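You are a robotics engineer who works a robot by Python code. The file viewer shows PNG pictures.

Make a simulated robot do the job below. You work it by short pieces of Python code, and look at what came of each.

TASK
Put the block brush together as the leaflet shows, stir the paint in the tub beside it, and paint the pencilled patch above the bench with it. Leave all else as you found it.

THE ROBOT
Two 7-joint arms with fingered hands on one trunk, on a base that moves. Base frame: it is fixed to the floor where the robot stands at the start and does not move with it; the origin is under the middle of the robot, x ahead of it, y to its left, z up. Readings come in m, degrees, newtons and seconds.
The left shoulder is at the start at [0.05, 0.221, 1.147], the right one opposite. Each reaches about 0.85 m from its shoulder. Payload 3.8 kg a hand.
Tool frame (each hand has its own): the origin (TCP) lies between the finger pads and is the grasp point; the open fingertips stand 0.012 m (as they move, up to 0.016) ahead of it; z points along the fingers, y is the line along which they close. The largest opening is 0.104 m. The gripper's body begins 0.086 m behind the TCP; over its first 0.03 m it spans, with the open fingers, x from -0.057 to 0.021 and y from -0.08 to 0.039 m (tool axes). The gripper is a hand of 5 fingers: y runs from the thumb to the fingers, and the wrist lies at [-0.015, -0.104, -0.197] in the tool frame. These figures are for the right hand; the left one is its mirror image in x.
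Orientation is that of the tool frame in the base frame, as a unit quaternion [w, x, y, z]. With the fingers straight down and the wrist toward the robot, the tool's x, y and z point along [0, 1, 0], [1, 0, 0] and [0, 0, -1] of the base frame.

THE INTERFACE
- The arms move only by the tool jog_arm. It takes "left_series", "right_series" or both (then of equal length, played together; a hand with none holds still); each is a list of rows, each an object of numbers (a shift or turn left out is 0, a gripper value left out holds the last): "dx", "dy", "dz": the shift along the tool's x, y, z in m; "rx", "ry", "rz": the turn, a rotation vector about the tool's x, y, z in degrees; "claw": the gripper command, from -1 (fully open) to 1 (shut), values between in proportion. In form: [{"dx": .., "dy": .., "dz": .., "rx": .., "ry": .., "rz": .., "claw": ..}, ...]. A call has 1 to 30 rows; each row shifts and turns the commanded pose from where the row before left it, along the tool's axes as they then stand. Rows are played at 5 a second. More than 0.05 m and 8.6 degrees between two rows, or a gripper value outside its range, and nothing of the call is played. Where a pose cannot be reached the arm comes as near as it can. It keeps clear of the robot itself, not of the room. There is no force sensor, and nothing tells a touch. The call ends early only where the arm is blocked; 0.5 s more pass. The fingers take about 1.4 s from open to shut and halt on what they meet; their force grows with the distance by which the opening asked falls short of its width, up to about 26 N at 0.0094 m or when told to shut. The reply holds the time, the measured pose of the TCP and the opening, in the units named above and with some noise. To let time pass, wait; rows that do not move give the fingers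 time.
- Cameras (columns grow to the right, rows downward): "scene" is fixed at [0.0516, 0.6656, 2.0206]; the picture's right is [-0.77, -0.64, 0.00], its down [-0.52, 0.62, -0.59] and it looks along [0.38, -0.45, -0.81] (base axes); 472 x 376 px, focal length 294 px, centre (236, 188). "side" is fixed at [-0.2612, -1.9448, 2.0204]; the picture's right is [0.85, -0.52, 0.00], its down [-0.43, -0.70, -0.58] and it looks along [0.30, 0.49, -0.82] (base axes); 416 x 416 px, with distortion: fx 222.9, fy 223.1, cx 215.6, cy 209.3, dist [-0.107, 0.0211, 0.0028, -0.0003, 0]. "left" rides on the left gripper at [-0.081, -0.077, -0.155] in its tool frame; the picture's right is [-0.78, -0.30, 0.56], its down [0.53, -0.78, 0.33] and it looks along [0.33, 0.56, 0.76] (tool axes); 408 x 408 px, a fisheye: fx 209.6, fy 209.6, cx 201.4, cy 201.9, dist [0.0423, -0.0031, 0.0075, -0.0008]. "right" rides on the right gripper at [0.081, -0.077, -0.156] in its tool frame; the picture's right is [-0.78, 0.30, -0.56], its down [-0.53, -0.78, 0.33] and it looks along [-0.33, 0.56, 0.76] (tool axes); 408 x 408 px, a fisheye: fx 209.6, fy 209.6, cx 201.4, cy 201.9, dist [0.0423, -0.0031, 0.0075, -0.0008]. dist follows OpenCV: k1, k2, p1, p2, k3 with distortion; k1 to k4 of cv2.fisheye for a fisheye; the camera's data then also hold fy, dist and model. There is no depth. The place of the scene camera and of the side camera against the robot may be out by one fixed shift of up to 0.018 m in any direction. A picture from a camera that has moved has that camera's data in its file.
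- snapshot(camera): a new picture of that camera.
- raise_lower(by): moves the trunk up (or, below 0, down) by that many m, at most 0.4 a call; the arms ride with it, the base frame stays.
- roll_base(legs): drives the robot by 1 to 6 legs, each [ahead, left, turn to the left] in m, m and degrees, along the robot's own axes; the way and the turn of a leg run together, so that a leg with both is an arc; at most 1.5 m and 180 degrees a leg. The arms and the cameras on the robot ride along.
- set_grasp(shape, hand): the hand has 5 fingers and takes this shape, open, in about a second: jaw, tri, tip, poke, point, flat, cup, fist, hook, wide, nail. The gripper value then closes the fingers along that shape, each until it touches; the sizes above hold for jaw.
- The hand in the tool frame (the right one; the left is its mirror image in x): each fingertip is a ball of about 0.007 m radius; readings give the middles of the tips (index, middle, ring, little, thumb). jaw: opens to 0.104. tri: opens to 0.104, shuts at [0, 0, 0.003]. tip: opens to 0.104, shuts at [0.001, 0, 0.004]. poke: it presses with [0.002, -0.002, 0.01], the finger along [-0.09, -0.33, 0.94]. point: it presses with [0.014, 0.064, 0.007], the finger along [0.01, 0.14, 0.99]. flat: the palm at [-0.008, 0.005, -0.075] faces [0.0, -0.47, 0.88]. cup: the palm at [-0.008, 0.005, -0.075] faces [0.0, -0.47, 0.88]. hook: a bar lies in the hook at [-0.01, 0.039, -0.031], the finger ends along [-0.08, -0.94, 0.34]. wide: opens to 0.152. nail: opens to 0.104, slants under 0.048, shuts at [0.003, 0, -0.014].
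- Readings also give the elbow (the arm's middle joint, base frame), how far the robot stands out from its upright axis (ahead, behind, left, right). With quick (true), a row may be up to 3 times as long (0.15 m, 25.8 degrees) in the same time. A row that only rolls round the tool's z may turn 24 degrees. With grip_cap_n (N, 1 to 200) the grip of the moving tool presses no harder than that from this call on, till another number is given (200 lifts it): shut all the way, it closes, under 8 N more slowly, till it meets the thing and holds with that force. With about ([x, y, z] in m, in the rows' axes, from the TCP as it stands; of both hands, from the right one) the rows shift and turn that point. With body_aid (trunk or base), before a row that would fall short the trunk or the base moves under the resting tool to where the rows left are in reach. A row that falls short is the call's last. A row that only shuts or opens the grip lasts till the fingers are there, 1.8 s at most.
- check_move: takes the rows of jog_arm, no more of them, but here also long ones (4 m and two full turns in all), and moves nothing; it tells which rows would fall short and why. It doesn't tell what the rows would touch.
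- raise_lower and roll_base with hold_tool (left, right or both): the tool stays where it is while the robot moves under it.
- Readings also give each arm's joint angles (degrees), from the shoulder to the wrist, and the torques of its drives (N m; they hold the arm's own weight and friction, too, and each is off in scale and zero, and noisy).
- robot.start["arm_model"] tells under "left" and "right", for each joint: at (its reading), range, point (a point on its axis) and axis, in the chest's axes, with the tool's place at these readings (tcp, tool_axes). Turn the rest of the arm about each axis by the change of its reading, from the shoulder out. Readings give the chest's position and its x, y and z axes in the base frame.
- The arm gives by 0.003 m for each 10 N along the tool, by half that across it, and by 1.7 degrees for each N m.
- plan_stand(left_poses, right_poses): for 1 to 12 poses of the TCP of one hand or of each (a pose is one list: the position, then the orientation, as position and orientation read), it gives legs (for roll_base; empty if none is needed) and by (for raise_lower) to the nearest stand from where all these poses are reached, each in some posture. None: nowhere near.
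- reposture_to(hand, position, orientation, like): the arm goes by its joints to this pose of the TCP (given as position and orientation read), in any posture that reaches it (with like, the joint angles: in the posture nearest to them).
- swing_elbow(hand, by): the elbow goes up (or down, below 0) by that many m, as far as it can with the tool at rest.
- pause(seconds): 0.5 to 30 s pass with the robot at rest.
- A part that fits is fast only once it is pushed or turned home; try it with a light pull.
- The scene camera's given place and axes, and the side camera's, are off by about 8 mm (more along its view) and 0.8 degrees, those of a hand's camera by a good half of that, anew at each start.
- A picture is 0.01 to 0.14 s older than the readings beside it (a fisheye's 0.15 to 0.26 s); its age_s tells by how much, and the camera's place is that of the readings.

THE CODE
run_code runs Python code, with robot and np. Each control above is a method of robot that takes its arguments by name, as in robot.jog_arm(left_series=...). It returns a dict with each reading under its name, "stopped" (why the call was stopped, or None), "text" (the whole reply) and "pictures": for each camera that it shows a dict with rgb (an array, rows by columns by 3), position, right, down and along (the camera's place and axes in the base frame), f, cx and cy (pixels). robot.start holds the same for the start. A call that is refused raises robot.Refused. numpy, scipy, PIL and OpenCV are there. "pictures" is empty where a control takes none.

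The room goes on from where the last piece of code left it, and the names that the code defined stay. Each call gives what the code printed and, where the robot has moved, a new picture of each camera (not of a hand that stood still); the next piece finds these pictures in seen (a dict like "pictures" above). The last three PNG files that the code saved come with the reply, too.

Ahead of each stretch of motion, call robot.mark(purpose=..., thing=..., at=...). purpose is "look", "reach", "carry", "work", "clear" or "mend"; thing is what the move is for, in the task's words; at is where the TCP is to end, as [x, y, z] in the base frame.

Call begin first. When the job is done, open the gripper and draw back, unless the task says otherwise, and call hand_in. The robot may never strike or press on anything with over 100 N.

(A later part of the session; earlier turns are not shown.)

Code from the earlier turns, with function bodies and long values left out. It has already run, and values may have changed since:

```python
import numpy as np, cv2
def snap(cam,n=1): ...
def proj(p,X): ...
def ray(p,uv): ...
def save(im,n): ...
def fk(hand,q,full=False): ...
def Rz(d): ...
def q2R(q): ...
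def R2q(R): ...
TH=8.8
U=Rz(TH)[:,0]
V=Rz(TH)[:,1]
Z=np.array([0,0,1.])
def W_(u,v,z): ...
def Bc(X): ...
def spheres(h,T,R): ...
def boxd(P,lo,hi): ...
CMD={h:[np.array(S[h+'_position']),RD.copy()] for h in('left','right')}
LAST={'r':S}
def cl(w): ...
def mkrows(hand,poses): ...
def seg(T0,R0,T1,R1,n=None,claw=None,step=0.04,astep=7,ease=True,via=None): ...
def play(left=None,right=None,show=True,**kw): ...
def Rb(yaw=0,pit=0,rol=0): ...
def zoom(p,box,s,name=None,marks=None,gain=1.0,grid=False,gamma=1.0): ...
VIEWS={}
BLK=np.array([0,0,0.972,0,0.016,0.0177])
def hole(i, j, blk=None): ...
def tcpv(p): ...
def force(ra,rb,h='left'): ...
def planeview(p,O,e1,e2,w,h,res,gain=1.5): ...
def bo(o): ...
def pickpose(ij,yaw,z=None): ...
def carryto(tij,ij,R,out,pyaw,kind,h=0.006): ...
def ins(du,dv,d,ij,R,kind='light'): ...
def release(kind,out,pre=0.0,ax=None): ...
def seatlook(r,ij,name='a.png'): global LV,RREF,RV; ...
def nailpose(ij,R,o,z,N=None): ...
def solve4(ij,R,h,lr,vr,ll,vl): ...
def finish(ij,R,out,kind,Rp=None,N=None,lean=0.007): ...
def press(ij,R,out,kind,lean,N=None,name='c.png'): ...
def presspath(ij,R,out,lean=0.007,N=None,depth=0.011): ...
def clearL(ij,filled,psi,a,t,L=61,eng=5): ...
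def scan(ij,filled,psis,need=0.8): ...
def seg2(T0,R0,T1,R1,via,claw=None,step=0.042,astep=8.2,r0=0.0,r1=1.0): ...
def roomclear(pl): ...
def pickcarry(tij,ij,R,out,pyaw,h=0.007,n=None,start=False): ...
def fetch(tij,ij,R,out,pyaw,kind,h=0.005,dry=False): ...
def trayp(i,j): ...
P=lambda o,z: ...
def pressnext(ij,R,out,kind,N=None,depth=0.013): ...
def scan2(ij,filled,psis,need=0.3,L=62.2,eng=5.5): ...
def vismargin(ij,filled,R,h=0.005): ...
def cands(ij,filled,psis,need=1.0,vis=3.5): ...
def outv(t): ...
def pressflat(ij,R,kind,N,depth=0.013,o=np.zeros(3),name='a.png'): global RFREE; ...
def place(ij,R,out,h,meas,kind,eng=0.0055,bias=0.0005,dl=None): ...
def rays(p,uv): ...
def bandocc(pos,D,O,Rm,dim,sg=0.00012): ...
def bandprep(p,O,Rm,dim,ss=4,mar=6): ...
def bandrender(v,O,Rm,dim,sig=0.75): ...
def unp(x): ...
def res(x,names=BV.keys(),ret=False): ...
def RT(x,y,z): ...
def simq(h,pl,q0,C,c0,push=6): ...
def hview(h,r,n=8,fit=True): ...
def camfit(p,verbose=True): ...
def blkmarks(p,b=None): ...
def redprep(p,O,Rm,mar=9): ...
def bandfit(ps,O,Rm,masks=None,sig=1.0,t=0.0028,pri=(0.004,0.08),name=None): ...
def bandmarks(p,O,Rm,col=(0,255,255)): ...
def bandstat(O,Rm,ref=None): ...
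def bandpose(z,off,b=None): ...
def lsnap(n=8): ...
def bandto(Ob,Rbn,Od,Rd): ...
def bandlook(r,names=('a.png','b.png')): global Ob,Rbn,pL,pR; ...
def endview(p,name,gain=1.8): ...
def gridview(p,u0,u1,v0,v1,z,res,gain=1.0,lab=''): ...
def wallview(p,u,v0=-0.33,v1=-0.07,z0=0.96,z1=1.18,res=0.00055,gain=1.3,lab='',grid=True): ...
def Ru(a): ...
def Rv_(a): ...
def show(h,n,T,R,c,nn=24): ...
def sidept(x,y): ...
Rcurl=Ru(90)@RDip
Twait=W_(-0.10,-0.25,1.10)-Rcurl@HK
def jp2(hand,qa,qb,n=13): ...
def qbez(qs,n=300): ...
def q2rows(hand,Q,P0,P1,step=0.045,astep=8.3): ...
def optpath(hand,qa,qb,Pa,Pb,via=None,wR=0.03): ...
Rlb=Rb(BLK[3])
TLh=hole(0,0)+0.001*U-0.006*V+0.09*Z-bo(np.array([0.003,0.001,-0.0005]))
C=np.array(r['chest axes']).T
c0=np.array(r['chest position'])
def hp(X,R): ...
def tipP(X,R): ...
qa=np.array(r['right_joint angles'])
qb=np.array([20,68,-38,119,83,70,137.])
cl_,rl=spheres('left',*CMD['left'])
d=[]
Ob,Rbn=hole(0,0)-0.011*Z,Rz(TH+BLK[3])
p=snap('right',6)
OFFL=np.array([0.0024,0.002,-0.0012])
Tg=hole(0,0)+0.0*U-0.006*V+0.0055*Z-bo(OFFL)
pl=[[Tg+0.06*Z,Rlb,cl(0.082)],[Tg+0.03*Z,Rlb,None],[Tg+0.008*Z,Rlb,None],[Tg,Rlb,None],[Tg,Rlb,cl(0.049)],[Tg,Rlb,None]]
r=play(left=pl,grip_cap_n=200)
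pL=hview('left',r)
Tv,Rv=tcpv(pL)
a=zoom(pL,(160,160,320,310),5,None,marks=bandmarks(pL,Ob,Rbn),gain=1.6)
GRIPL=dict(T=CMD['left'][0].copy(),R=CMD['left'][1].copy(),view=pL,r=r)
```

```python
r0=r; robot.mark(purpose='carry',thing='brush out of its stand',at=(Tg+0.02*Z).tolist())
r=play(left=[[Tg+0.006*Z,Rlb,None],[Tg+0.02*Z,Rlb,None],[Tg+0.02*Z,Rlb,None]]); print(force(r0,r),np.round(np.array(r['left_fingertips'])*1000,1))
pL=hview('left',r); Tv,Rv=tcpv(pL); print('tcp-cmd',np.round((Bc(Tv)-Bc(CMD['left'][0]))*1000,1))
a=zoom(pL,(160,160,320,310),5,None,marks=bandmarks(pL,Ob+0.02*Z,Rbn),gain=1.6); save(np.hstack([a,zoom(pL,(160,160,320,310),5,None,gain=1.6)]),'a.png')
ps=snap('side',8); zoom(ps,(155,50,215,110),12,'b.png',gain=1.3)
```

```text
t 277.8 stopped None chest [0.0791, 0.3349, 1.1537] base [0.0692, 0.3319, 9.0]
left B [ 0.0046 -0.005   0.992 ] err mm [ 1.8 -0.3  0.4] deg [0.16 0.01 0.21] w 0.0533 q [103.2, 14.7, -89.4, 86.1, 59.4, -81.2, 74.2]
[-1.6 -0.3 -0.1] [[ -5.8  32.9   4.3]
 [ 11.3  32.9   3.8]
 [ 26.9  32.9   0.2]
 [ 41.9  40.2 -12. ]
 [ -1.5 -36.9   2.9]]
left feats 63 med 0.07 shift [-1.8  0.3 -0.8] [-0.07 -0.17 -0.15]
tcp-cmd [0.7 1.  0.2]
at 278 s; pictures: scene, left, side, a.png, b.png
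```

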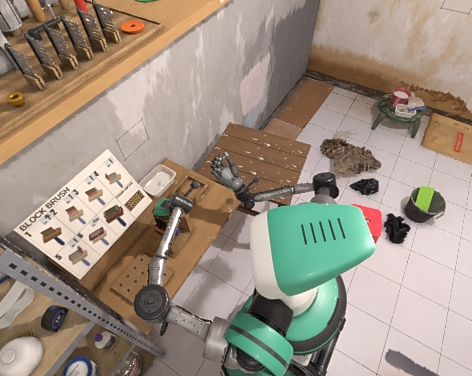

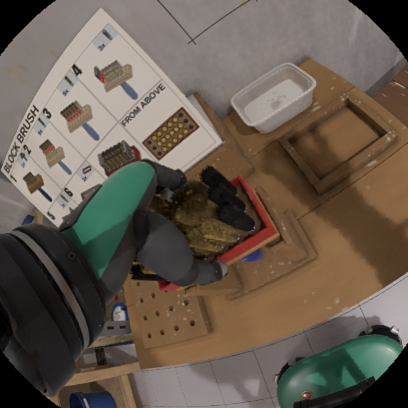

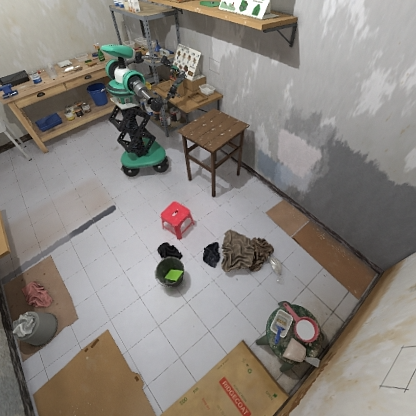

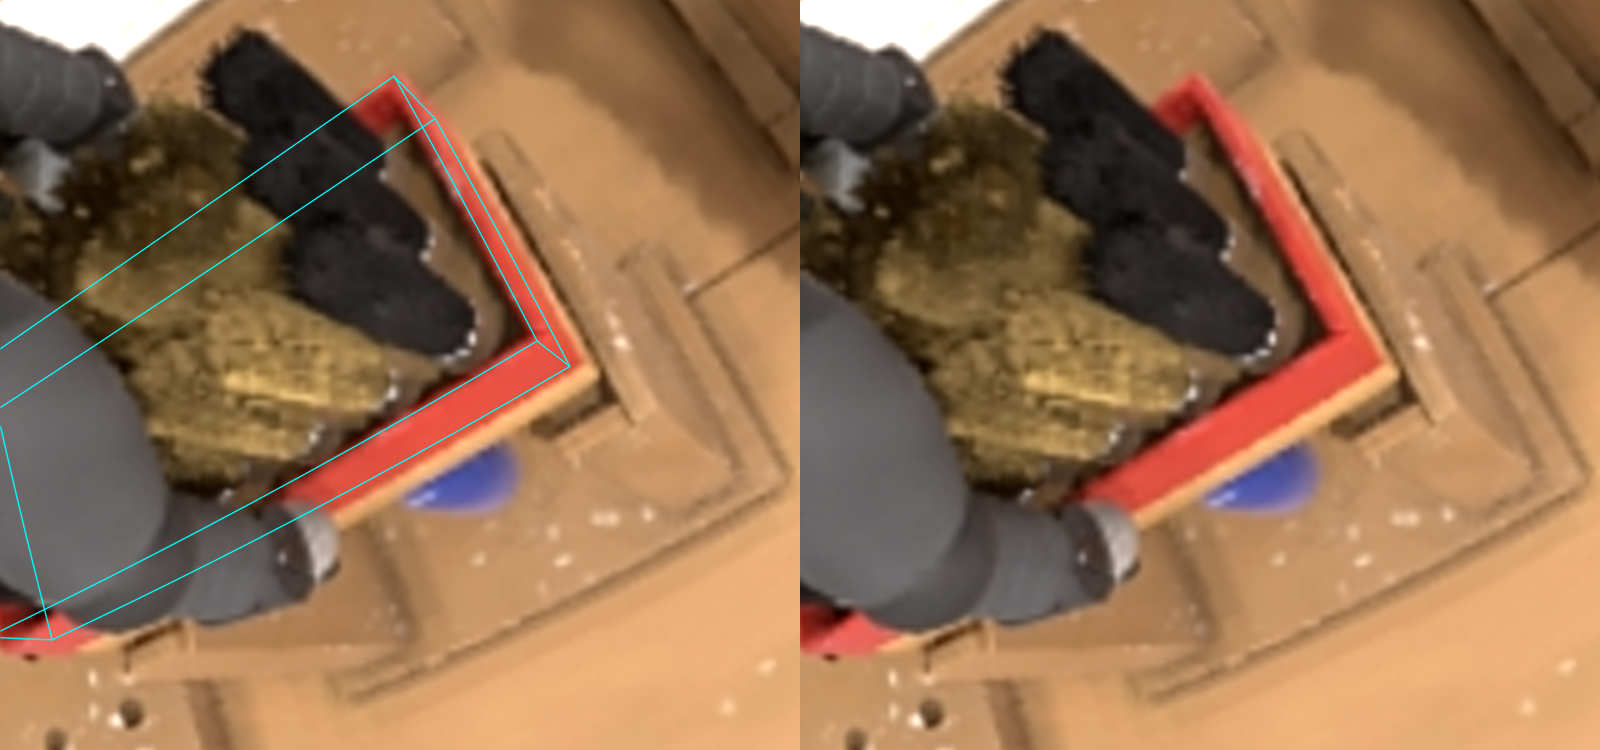

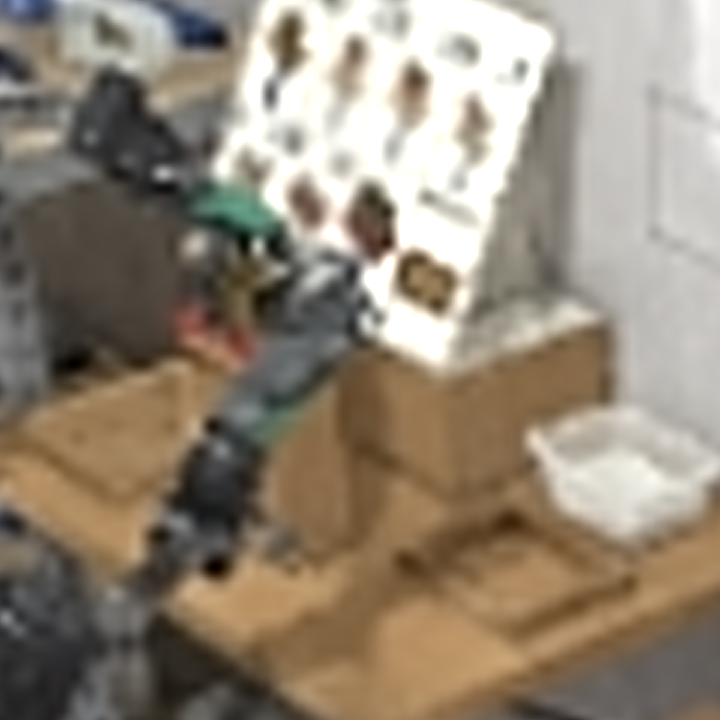

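```python
RLh=Rb(0,0,-90); TLho=W_(-0.10,0.05,1.106); T0,R0=CMD['left']; b0=Bc(T0)
pl=seg2(T0,R0,TLho,RLh,[W_(b0[0]-0.01,b0[1],1.03),W_(-0.10,b0[1],1.05),W_(-0.11,0.01,1.10)],r0=0.38,r1=1.0,step=0.035)+[[TLho,RLh,None]]
def stand_d(pts,rad):
    b=Bc(pts); d=np.minimum(boxd(b,np.array([-0.035,0.0518,0.8]),np.array([0.045,0.076,0.948])),boxd(b,np.array([-0.035,-0.07,0.8]),np.array([0.045,-0.047,0.948])))
    return (np.minimum(d,b[:,2]-0.806)-rad).min()
hz=np.array([[0.007,0,z] for z in np.arange(0.04,0.155,0.01)])
print([round(stand_d(P_[0]+hz@P_[1].T,0.0135),3) for P_ in pl])
s=simq('left',pl,r['left_joint angles'],C,c0); print(len(pl),np.round(s[-1][0]),min(x[2] for x in s),roomclear(pl))
txt=robot.check_move(left_series=mkrows('left',pl))['text']; print(txt)
if 'every row' in txt:
    robot.mark(purpose='carry',thing='brush, handle toward the right hand',at=TLho.tolist()); r=play(left=pl); print(np.round(np.array(r['left_fingertips'])*1000,1))
```

```text
[np.float64(0.036), np.float64(0.035), np.float64(0.03), np.float64(0.019), np.float64(0.019), np.float64(0.027), np.float64(0.034), np.float64(0.044), np.float64(0.06), np.float64(0.079), np.float64(0.098), np.float64(0.117), np.float64(0.135), np.float64(0.151), np.float64(0.151)]
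15 [ 53.  62. -53. 129.  40. -11. 122.] 14.130955288975997 0.139
every row is in reach
left fingertips at the last pose, as now bent (base frame): [[0.569, 0.412, 1.112], [0.569, 0.412, 1.095], [0.568, 0.416, 1.079], [0.573, 0.429, 1.064], [0.5, 0.402, 1.107]]
t 281.1 stopped None chest [0.0788, 0.335, 1.1537] base [0.0692, 0.3319, 9.0]
left B [-0.0951  0.0486  1.105 ] err mm [ 4.9 -1.4 -1. ] deg [-0.   -0.    0.49] w 0.0533 q [53.8, 61.5, -53.2, 128.4, 37.9, -11.0, 123.9]
[[ -5.8  32.9   4.3]
 [ 11.3  32.9   3.8]
 [ 28.9  32.9   0.4]
 [ 41.7  41.6 -12.3]
 [ -0.1 -36.5   2.9]]
at 281 s; pictures: scene, left, side
```

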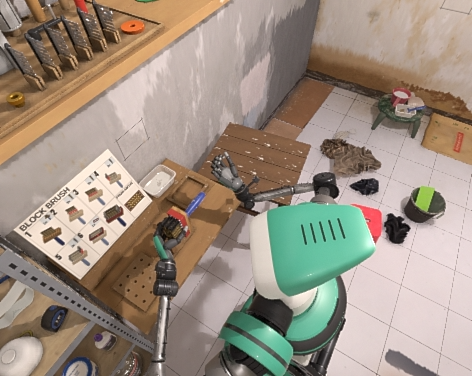

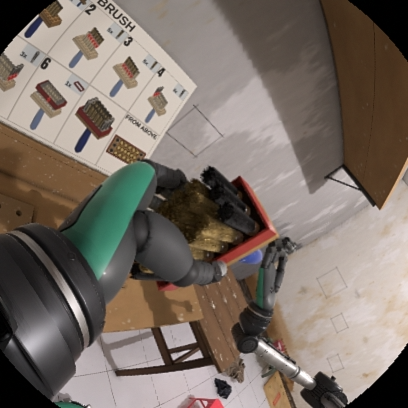

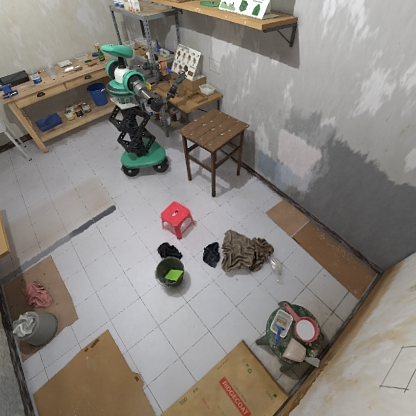

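```python
pL=hview('left',r,12); Tv,Rv=tcpv(pL); print('tcp-cmd',np.round((Bc(Tv)-Bc(CMD['left'][0]))*1000,1))
Tg_,Rg_=tcpv(GRIPL['view']); LO=Rg_.T@(hole(0,0)-Tg_); LR=Rg_.T@Rz(TH+BLK[3])   # brush frame (block top centre; z toward bristles) in the left tool
def handlemarks(p,O,Rm,col=(0,255,255)):
    prof=[(-0.024,0.012),(-0.055,0.012),(-0.09,0.0137),(-0.125,0.0132),(-0.145,0.011),(-0.153,0.007),(-0.155,0.0)]
    ax=Rm[:,2]; out=[]; d=O-0.1*ax-p['position']; e=np.cross(d,ax); e/=np.linalg.norm(e)
    for sg in(1,-1): out.append((proj(p,np.array([O+z*ax+sg*r_*e for z,r_ in prof])),col,'line'))
    t=np.linspace(0,2*np.pi,25)[:,None]; out.append((proj(p,O-0.145*ax+0.011*(np.cos(t)*Rm[:,0]+np.sin(t)*Rm[:,1])),col,'line')); return out
Ow,Rw=Tv+Rv@LO,Rv@LR
TR=np.array(r['right_position']); RR=q2R(r['right_orientation']); ftR=np.array(r['right_fingertips'])
mk_=handlemarks(pL,Ow,Rw)+bandmarks(pL,Ow-0.011*Rw[:,2],Rw,(0,255,0))+[(proj(pL,TR+ftR@RR.T),(255,0,255)),(proj(pL,TR+RR@[-0.01,0.039,-0.031]),(255,255,0))]
zoom(pL,(200,165,320,320),7,'a.png',marks=mk_,gain=1.6)
sc_=snap('scene',10); s0=dict(VIEWS['s0']); s0['rgb']=sc_['rgb']; s0['fl']=sc_['fl']; SC=s0
zoom(SC,(145,140,265,255),8,'b.png',marks=handlemarks(SC,Ow,Rw)+bandmarks(SC,Ow-0.011*Rw[:,2],Rw,(0,255,0))+[(proj(SC,TR+ftR@RR.T),(255,0,255))],gain=1.1)
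res_=0.00016; im=planeview(pL,TR-0.045*RR[:,0]+0.09*RR[:,1]+0.03*RR[:,2],-RR[:,1],-RR[:,2],0.16,0.15,res_,gain=1.8).copy()
for y in np.arange(-0.06,0.081,0.01):
    x=int((0.09-y)/res_); cv2.putText(im,str(int(round(y*1000))),(x-10,12),0,0.35,(255,255,0),1)
    for z in np.arange(-0.11,0.021,0.01):
        yy=int((0.03-z)/res_); cv2.circle(im,(x,yy),1,(0,255,255),-1); cv2.putText(im,str(int(round(z*1000))),(2,yy+4),0,0.35,(255,255,0),1)
save(im,'c.png'); print(Bc(Ow),Bc(Ow-0.155*Rw[:,2]),np.round(ftR*1000,1))
```

```text
left feats 38 med 0.13 shift [-0.9  3.5 -0. ] [ 0.16 -0.21 -0.32]
tcp-cmd [ 3.4  2.8 -0.2]
[-0.0973  0.0465  1.0992] [-0.0971 -0.1085  1.0988] [[  7.8  32.7 -16. ]
 [-10.8  37.  -11.3]
 [-27.8  30.7 -15.6]
 [-46.8  21.6 -29.6]
 [ 49.8  47.9 -41.4]]
at 281 s; pictures: a.png, b.png, c.png
```

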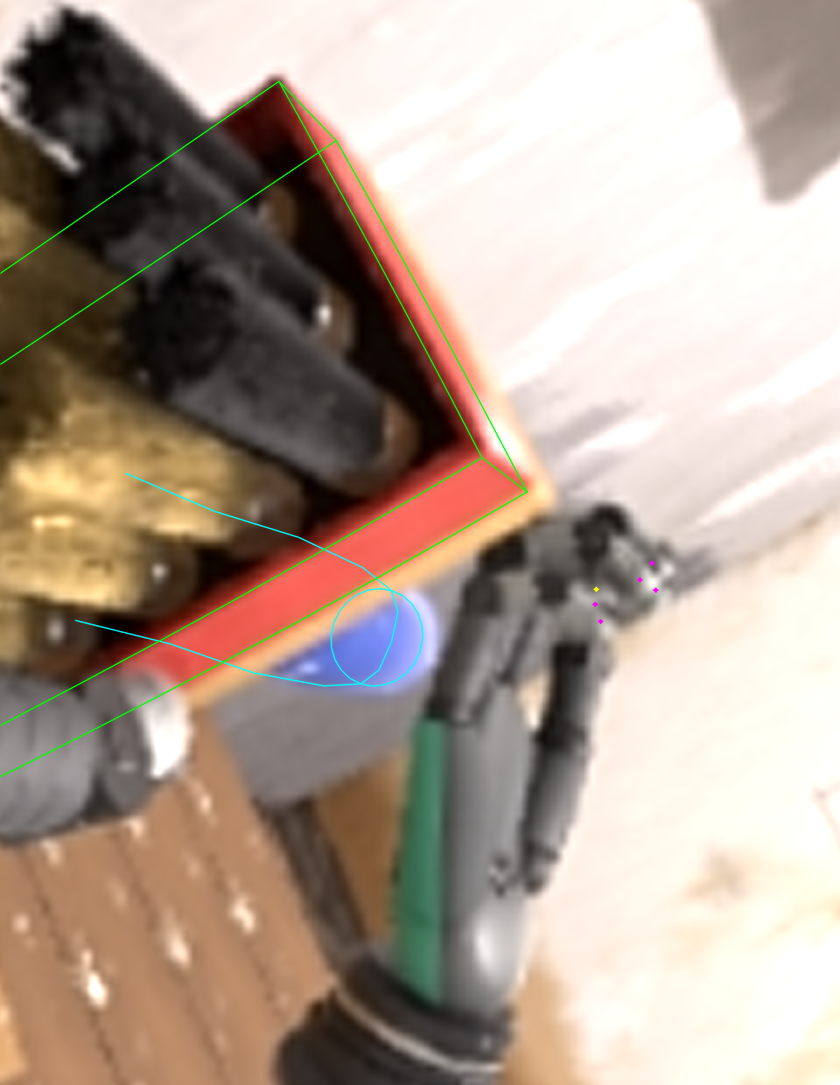

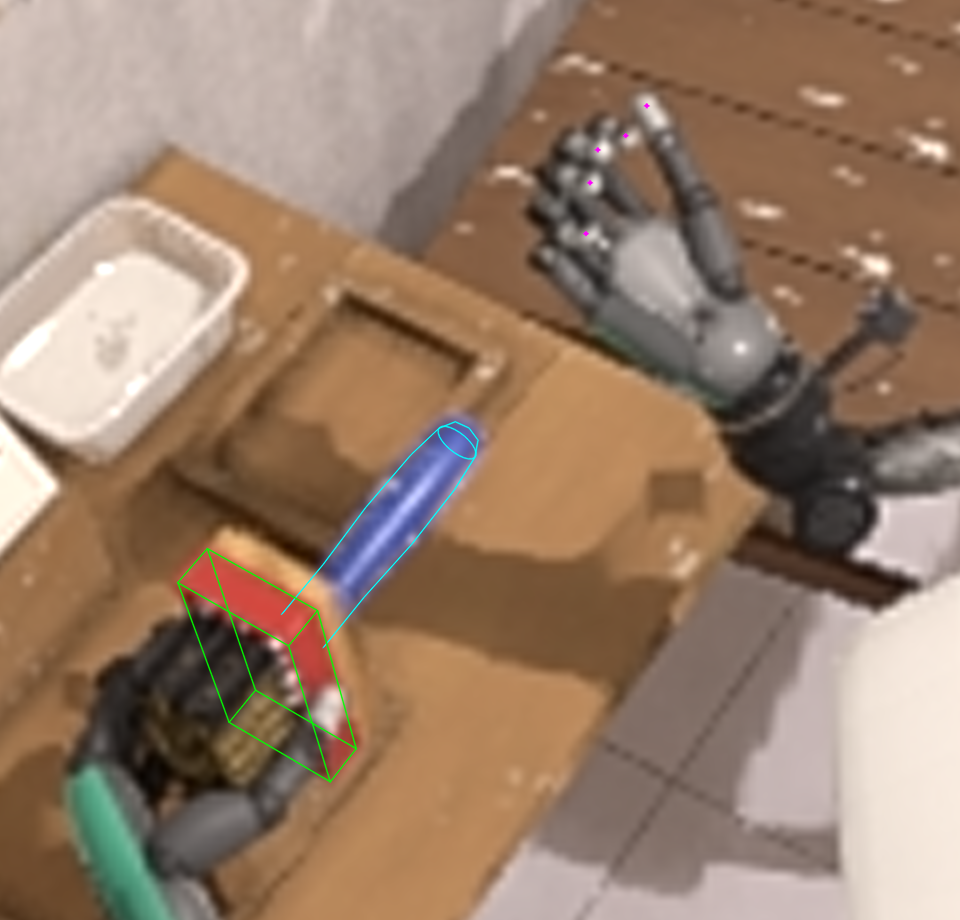

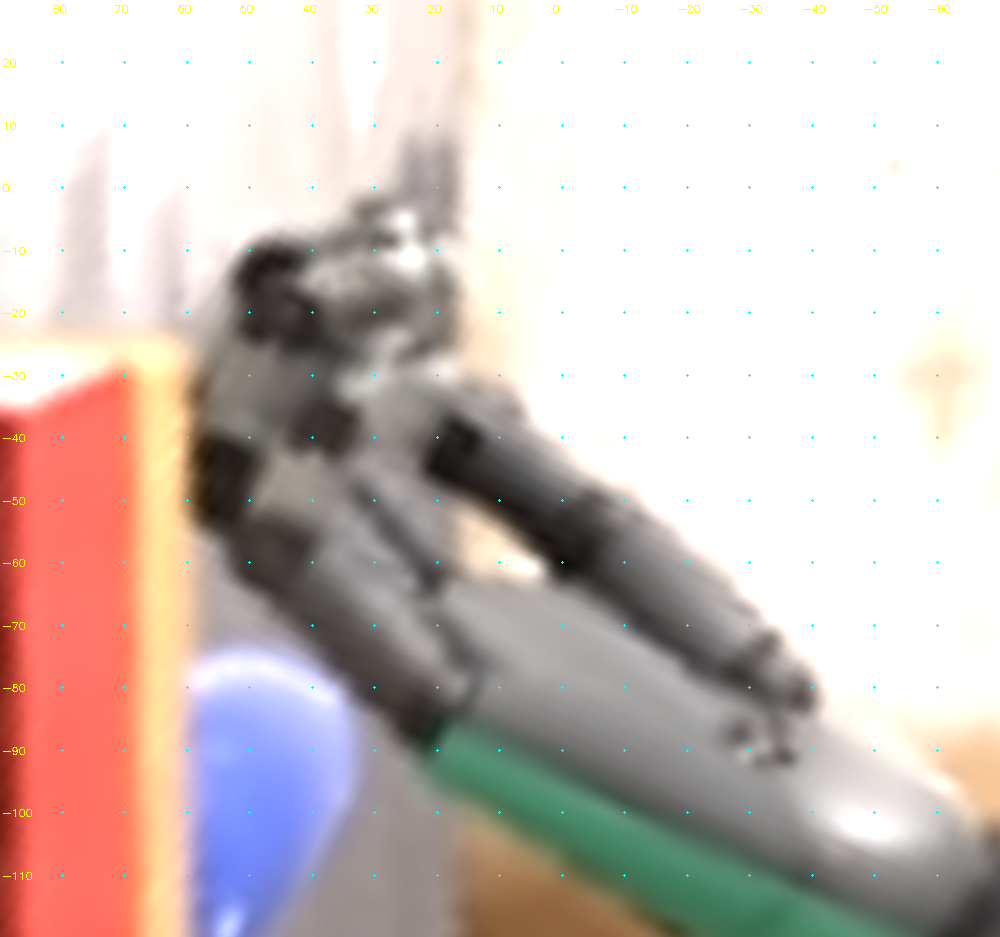

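```python
def tri2(pa,ua,pb,ub):
    A=np.zeros((3,3)); b=np.zeros(3)
    for p,u in((pa,ua),(pb,ub)):
        d=ray(p,u); M=np.eye(3)-np.outer(d,d); A+=M; b+=M@p['position']
    X=np.linalg.solve(A,b); return X,np.linalg.norm(proj(pa,X)-ua)+np.linalg.norm(proj(pb,X)-ub)
Lp=lambda x,y:np.array([200+(x+0.5)/7-0.5,165+(y+0.5)/7-0.5]); Sp=lambda x,y:np.array([145+(x+0.5)/8-0.5,140+(y+0.5)/8-0.5])
for nm,a,b in(('thumb base',(540,865),(733,288)),('thumb mcp',(563,742),(700,205)),('thumb ip',(572,660),(668,140)),('thumb tip',(592,610),(648,106)),('little tip',(575,598),(587,234)),('little pip',(482,596),(545,260)),('little mcp',(452,705),(600,312)),('tail',(398,635),(462,432))):
    X,e=tri2(pL,Lp(*a),SC,Sp(*b)); print(nm,np.round(RR.T@(X-TR)*1000,1),round(e,1),np.round(Bc(X),4))
pR=hview('right',r,8); Tv2,Rv2=tcpv(pR); print('right tcp-cmd',np.round((Bc(Tv2)-Bc(CMD['right'][0]))*1000,1),'reading',np.round((Bc(TR)-Bc(CMD['right'][0]))*1000,1))
```

```text
thumb base [  1.9 -32.  -89.1] 1.3 [-0.1473 -0.2674  1.0694]
thumb mcp [ 27.4   3.9 -70.3] 1.5 [-0.1113 -0.2928  1.0882]
thumb ip [ 47.1  33.4 -57.4] 0.0 [-0.0817 -0.3125  1.1009]
thumb tip [ 51.2  47.2 -43.2] 0.3 [-0.0679 -0.3165  1.1151]
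little tip [-42.8  28.2 -35.1] 3.2 [-0.0871 -0.2225  1.1234]
little pip [-53.9  43.8 -56.8] 0.4 [-0.0716 -0.2115  1.1018]
little mcp [-52.   16.4 -80.7] 2.6 [-0.099  -0.2134  1.0779]
tail [-162.6   17.6  -56.1] 0.2 [-0.098  -0.1028  1.1026]
right feats 35 med 0.09 shift [ 0.7  0.8 -1. ] [-0.06 -0.04  0.13]
right tcp-cmd [ 0.9  2.1 -0.4] reading [0.8 1.5 1.5]
at 281 s; pictures: none, as the robot has not moved
```

```python
T0,R0=CMD['right']; T1=T0+R0@np.array([-0.1746,0.0126,-0.0051])
Tm=T1+0.095*R0[:,0]
pl=seg(T0,R0,Tm,R0,n=3,ease=False)+[[T1+x*R0[:,0],R0,None] for x in(0.065,0.037,0.014,0.0,0.0)]
txt=robot.check_move(right_series=mkrows('right',pl+[[T1+R0@[0,-0.010,0.003],R0,None]]))['text']; print(txt)
if 'every row' in txt:
    robot.mark(purpose='reach',thing='brush handle',at=T1.tolist()); r0=r; r=play(right=pl); print(force(r0,r,'right'),force(r0,r,'left'))
def lookboth(r):
    global pL,SC,TR,RR,Ow,Rw
    pL=hview('left',r,10); Tv,Rv=tcpv(pL); Ow,Rw=Tv+Rv@LO,Rv@LR
    TR=np.array(r['right_position']); RR=q2R(r['right_orientation']); ftR=np.array(r['right_fingertips']); print(np.round(ftR*1000,1),r['right_gripper_width'])
    sc_=snap('scene',10); SC=dict(VIEWS['s0']); SC['rgb']=sc_['rgb']; SC['fl']=sc_['fl']
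    a=zoom(pL,(195,205,305,330),7,None,gain=1.5); b=zoom(SC,(155,165,242.5,252.5),10,None,gain=1.1); save(np.hstack([a,b]),'a.png')
    print('handle tail in right tool',np.round(RR.T@(Ow-0.149*Rw[:,2]-TR)*1000,1))
lookboth(r)
```

```text
every row is in reach
right fingertips at the last pose, as now bent (base frame): [[0.576, 0.265, 1.138], [0.577, 0.285, 1.144], [0.568, 0.301, 1.14], [0.557, 0.318, 1.125], [0.597, 0.226, 1.113]]
t 282.9 stopped None chest [0.0797, 0.3345, 1.1523] base [0.0692, 0.3319, 9.0]
right B [-0.1031 -0.0927  1.1501] err mm [ 0.3 -0.3 -1.8] deg [0.16 0.01 0.12] w 0.04 q [29.1, 36.1, -48.3, 115.6, 73.8, 61.2, 114.3]
[ -1.  -10.5  -6.9] [ 2.  -3.3 -0.2]
left feats 36 med 0.11 shift [ 0.3  2.2 -1.3] [ 0.02 -0.02 -0.06]
[[  7.8  32.7 -16. ]
 [-10.8  37.  -11.3]
 [-27.8  30.7 -15.6]
 [-46.8  21.6 -29.6]
 [ 49.8  47.9 -41.4]] 0.04
handle tail in right tool [ 11.5   6.2 -51.1]
at 283 s; pictures: scene, right, side, a.png
```

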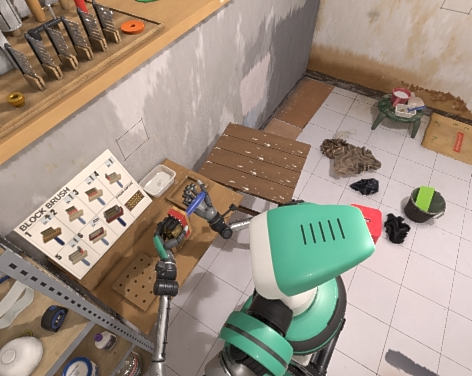

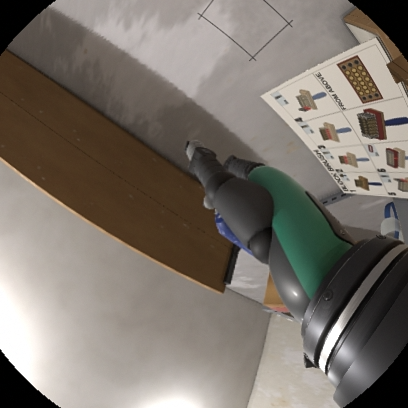

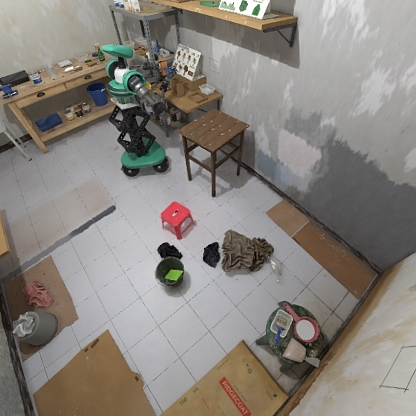

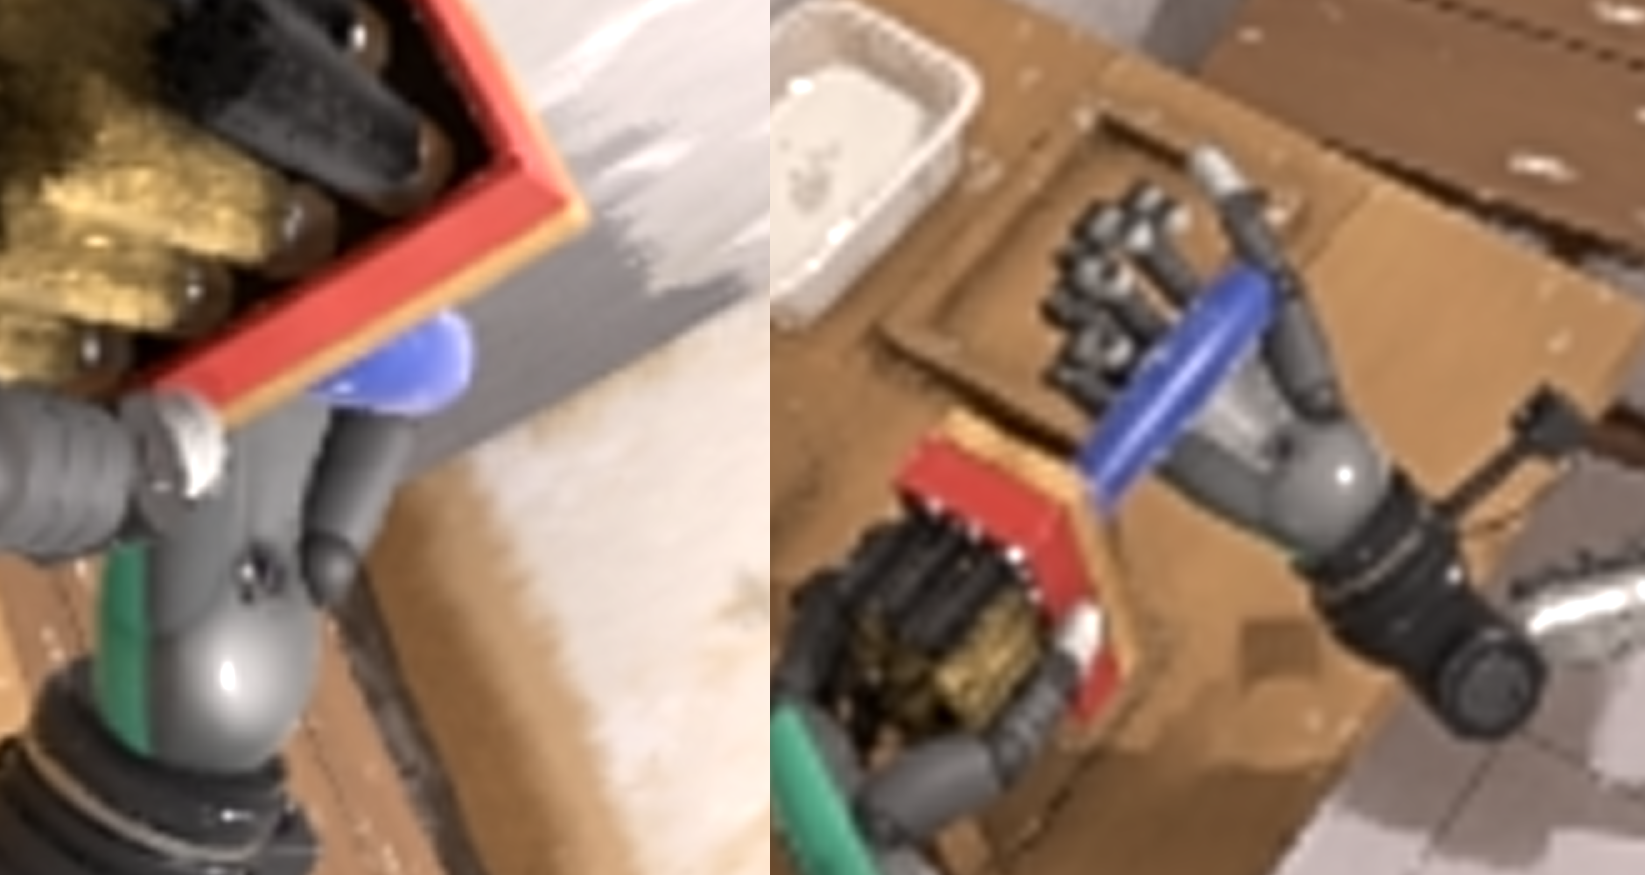

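```python
T0,R0=CMD['right']; T1=T0+R0@np.array([0.0,-0.005,0.007]); r0=r
robot.mark(purpose='reach',thing='brush handle',at=T1.tolist())
r=play(right=[[T1,R0,None],[T1,R0,1.0],[T1,R0,None]],grip_cap_n=200); print(force(r0,r,'right'),force(r0,r,'left'))
lookboth(r); print(np.round(np.array(r['left_fingertips'])*1000,1))
p=snap('right',6); zoom(p,(150,130,330,330),4,'b.png',gain=1.7)
```

```text
t 284.4 stopped None chest [0.0798, 0.3344, 1.1523] base [0.0692, 0.3319, 9.0]
right B [-0.1076 -0.0931  1.1574] err mm [ 0.8 -0.7 -1.5] deg [0.16 0.01 0.12] w 0.0116 q [28.7, 36.5, -47.7, 117.4, 74.7, 60.6, 112.9]
[ 1.4 -1.1  1.5] [-0.7 -0.3 -0.3]
left feats 36 med 0.11 shift [ 0.2  2.4 -1.3] [-0.05 -0.14 -0.1 ]
[[  6.6   3.6 -48.5]
 [ -9.2   1.7 -45.1]
 [-26.5   1.4 -43.7]
 [-45.2   8.2 -39.5]
 [ 49.8  47.9 -41.4]] 0.0116
handle tail in right tool [ 10.8   9.9 -58.7]
[[ -5.8  32.9   4.3]
 [ 11.3  32.9   3.8]
 [ 28.9  32.9   0.4]
 [ 41.7  41.6 -12.3]
 [ -0.1 -36.5   2.9]]
at 284 s; pictures: scene, right, side, a.png, b.png
```

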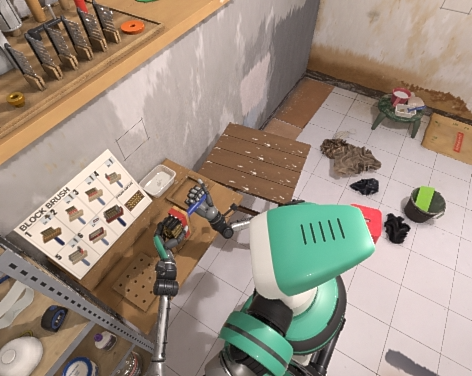

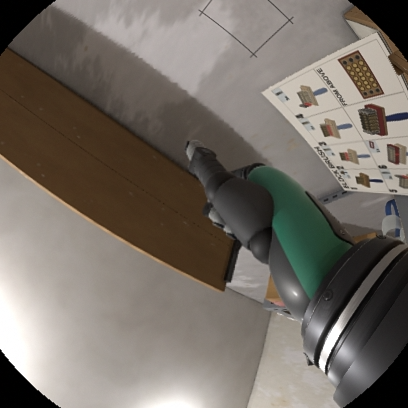

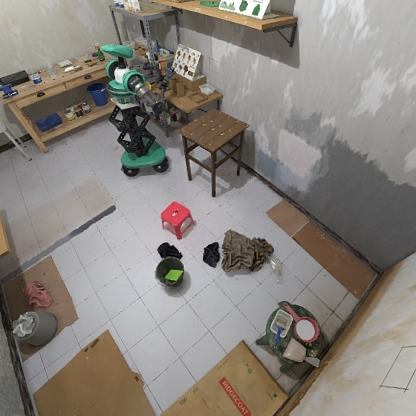

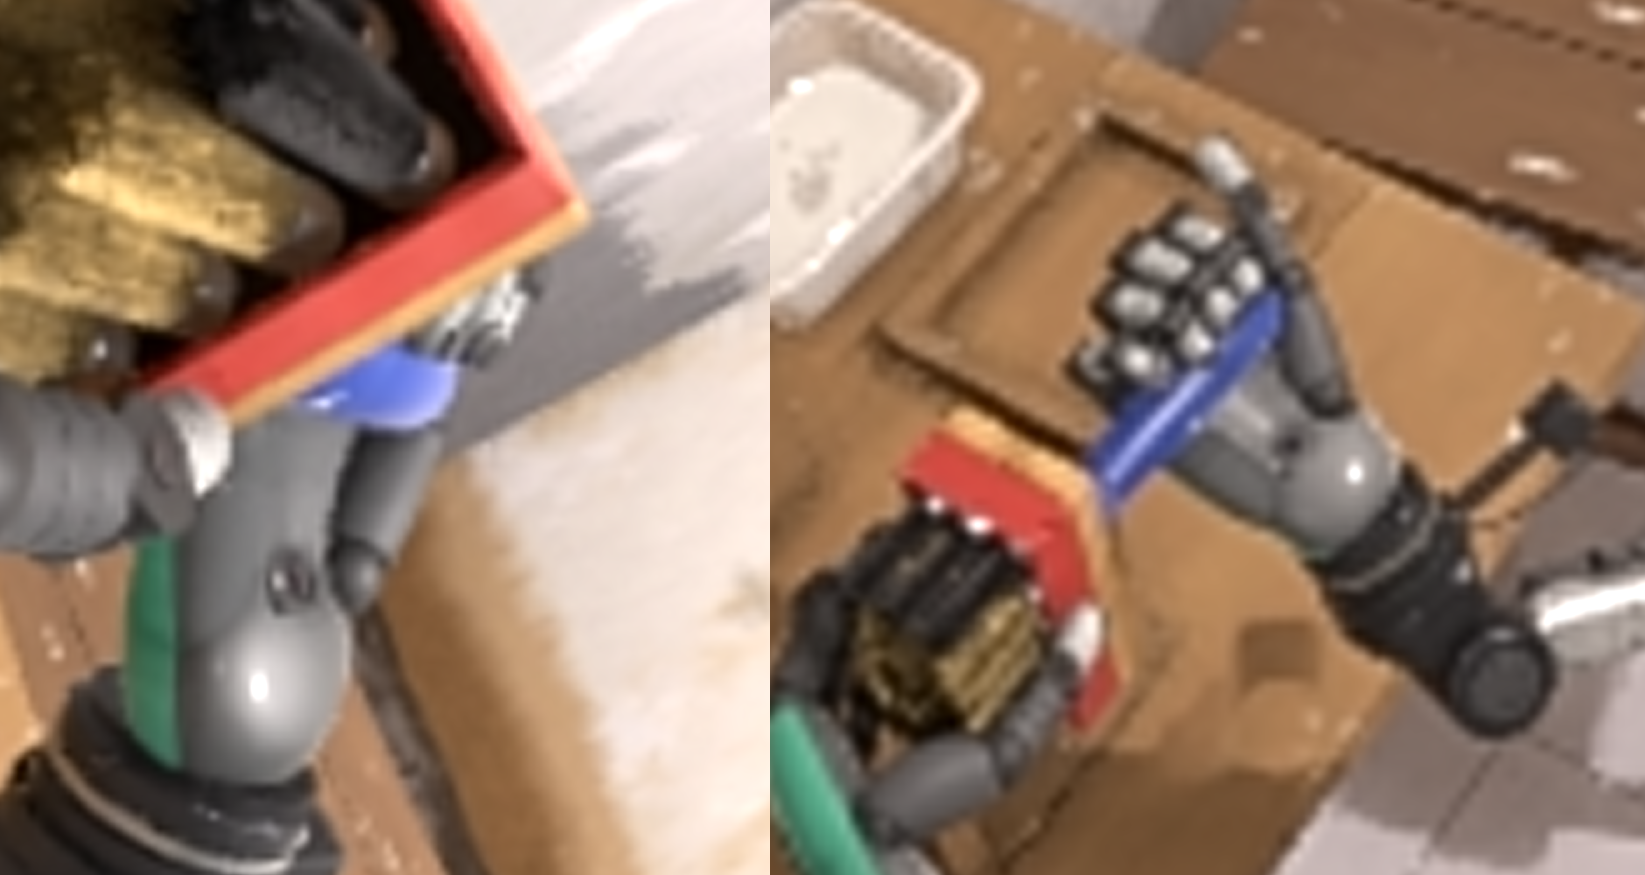

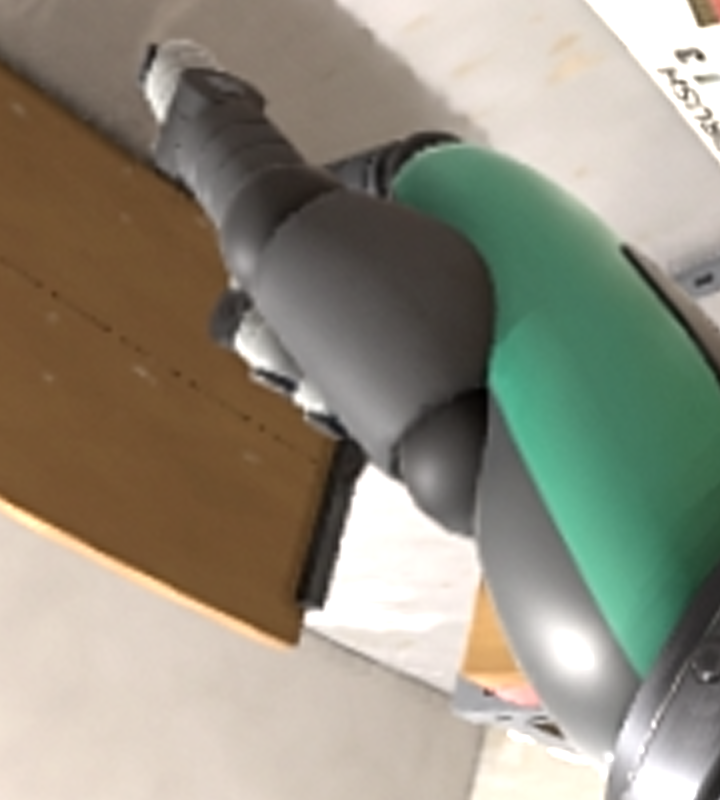

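```python
pL0=pL; SC0=SC; T0,R0=CMD['left']
robot.mark(purpose='clear',thing='brush head, now held by its handle',at=(T0+0.09*V).tolist())
r=play(left=[[T0,R0,cl(0.080)],[T0,R0,None]]); lookboth(r)
a=zoom(pL0,(170,150,310,310),5,None,gain=1.5); b=zoom(pL,(170,150,310,310),5,None,gain=1.5); save(np.hstack([a,b]),'b.png')
```

```text
t 286.1 stopped None chest [0.0798, 0.3344, 1.1523] base [0.0692, 0.3319, 9.0]
left B [-0.0971  0.0497  1.1057] err mm [ 2.9 -0.3 -0.3] deg [-0.06  0.05  0.32] w 0.0801 q [53.9, 61.4, -53.0, 128.6, 38.0, -11.3, 123.9]
left feats 36 med 0.1 shift [-0.   1.7 -1. ] [ 0.04 -0.05 -0.13]
[[  7.    0.7 -48.8]
 [-10.2  -0.5 -48.1]
 [-26.3  -2.1 -49.6]
 [-44.4   2.2 -46.1]
 [ 49.8  47.9 -41.4]] 0.0079
handle tail in right tool [ 10.1  10.4 -59. ]
at 286 s; pictures: scene, right, left, side, a.png, b.png
```

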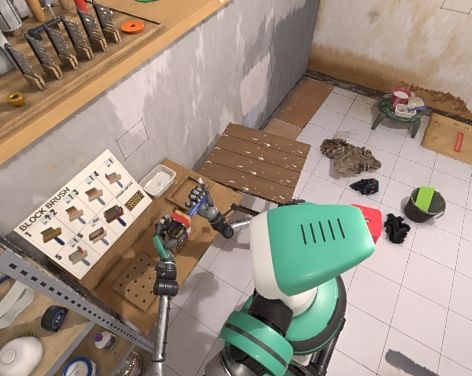

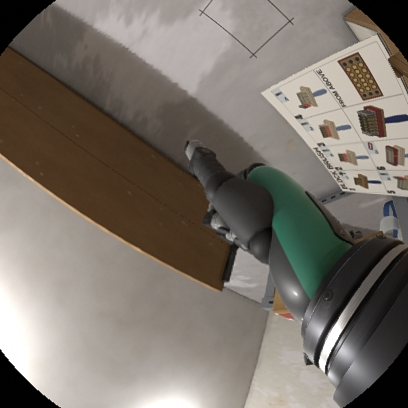

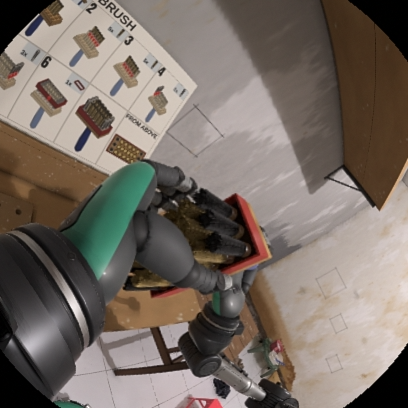

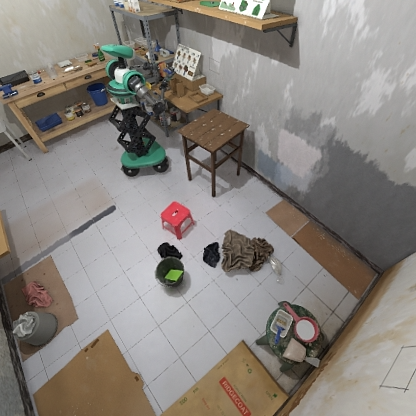

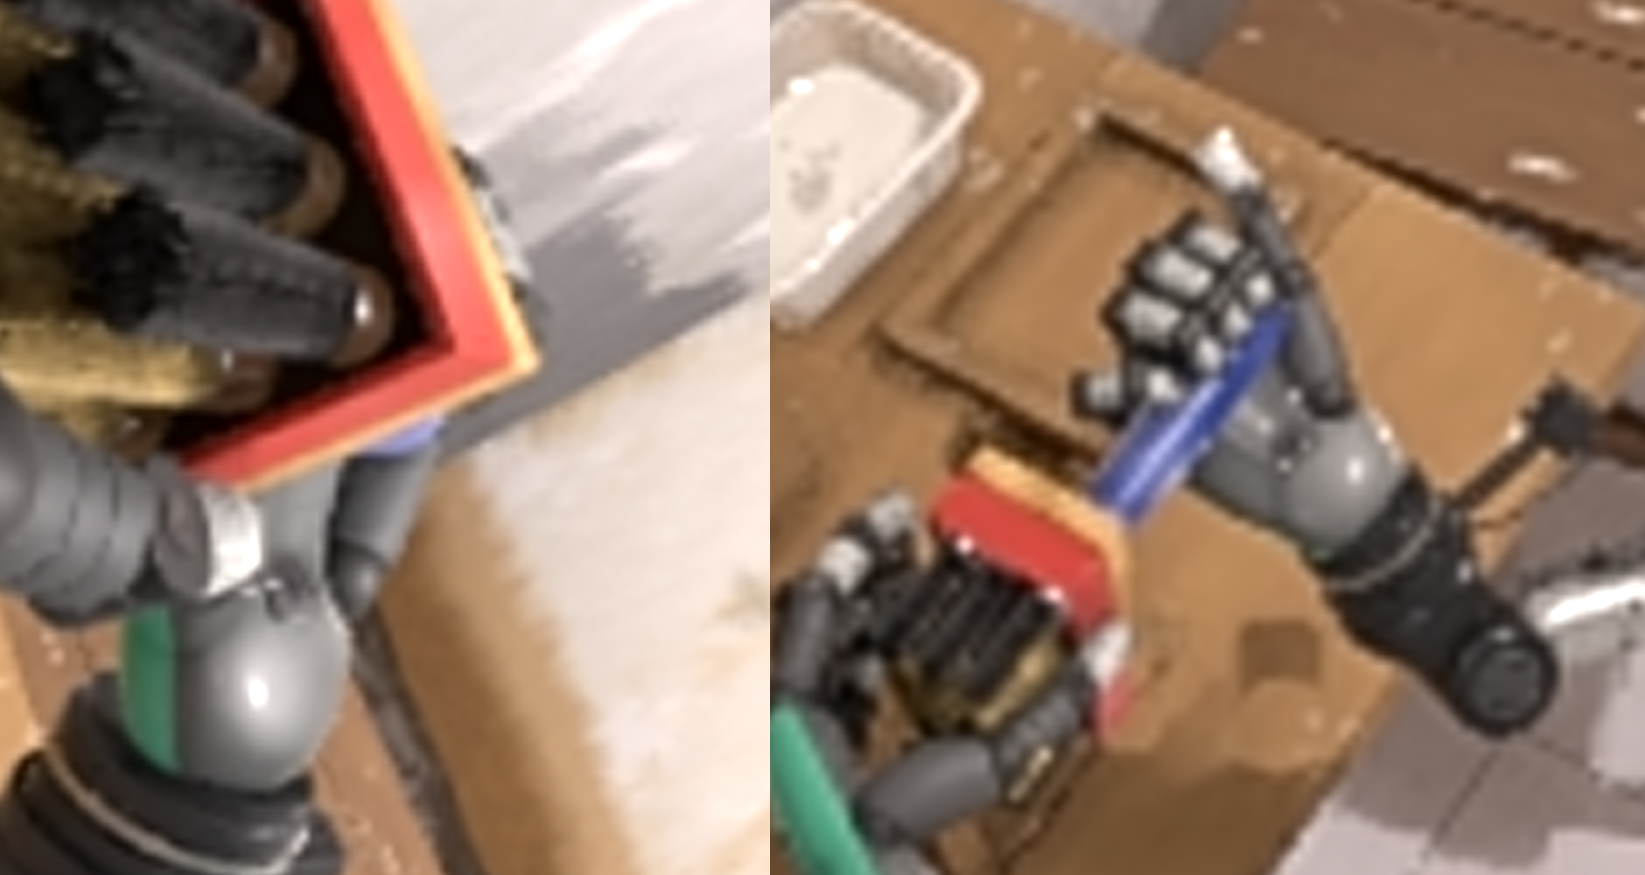

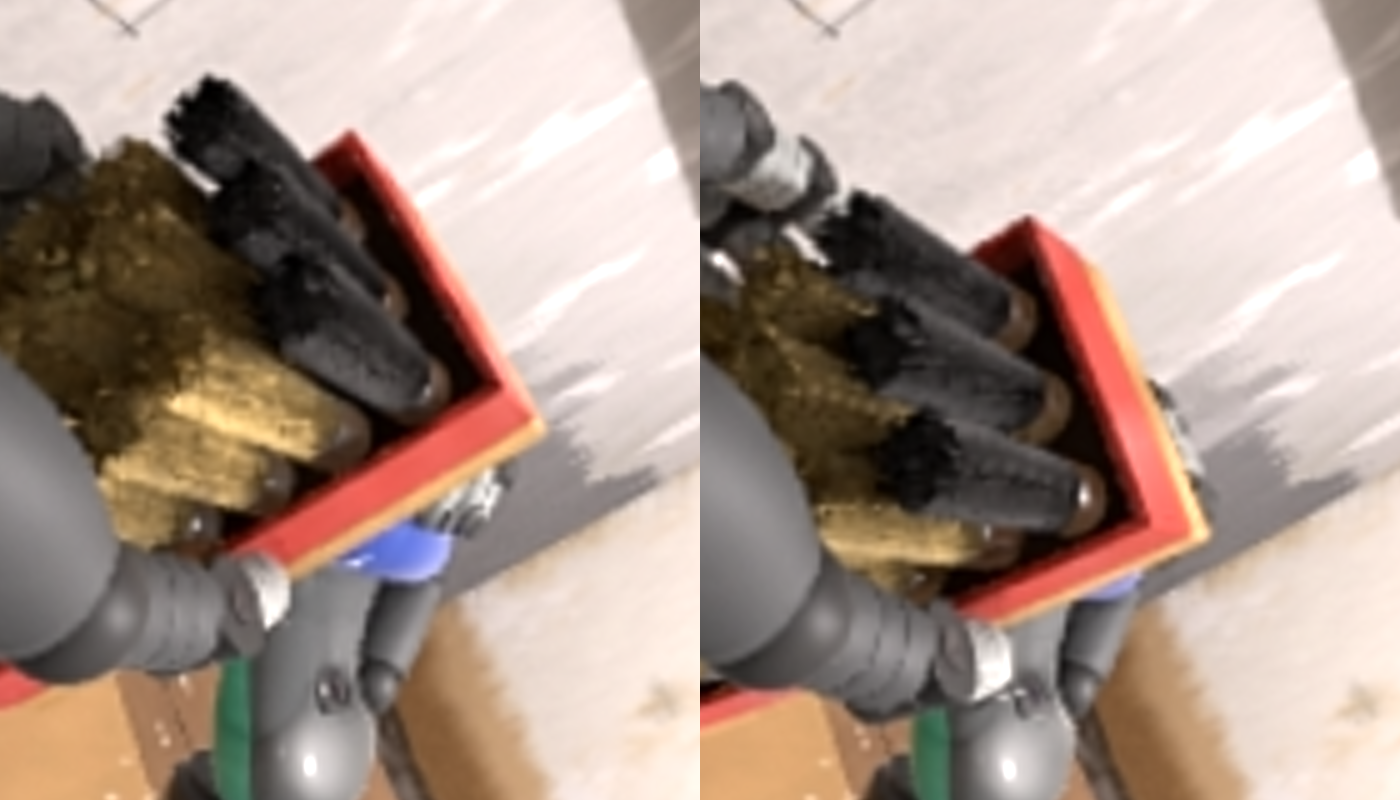

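```python
T0,R0=CMD['left']
pl=[[T0-0.004*U,R0,-1.0],[T0-0.006*U+0.02*V,R0,None],[T0-0.006*U+0.06*V,R0,None],[T0-0.006*U+0.095*V,R0,None],[T0-0.006*U+0.095*V,R0,None]]
txt=robot.check_move(left_series=mkrows('left',pl))['text']; print(txt.split('\n')[0])
r=play(left=pl); lookboth(r); zoom(pL,(150,160,300,320),6,'b.png',gain=1.5)
```

```text
every row is in reach
t 287.6 stopped None chest [0.08, 0.3342, 1.1523] base [0.0692, 0.3319, 9.0]
left B [-0.1049  0.1448  1.1071] err mm [ 1.1 -0.2  1.1] deg [-0.06  0.05  0.32] w 0.1029 q [84.7, 83.6, -86.3, 128.5, 34.1, 10.0, 138.3]
left feats 50 med 0.11 shift [-0.4  2.8 -1.7] [ 0.02 -0.18 -0.23]
[[  6.5  -2.4 -50.3]
 [-10.4  -2.6 -50.5]
 [-25.3  -3.9 -50.5]
 [-43.6  -1.8 -49.7]
 [ 51.3  48.5 -41.7]] 0.0058
handle tail in right tool [-86.8   2.  -57. ]
at 288 s; pictures: scene, left, side, a.png, b.png
```

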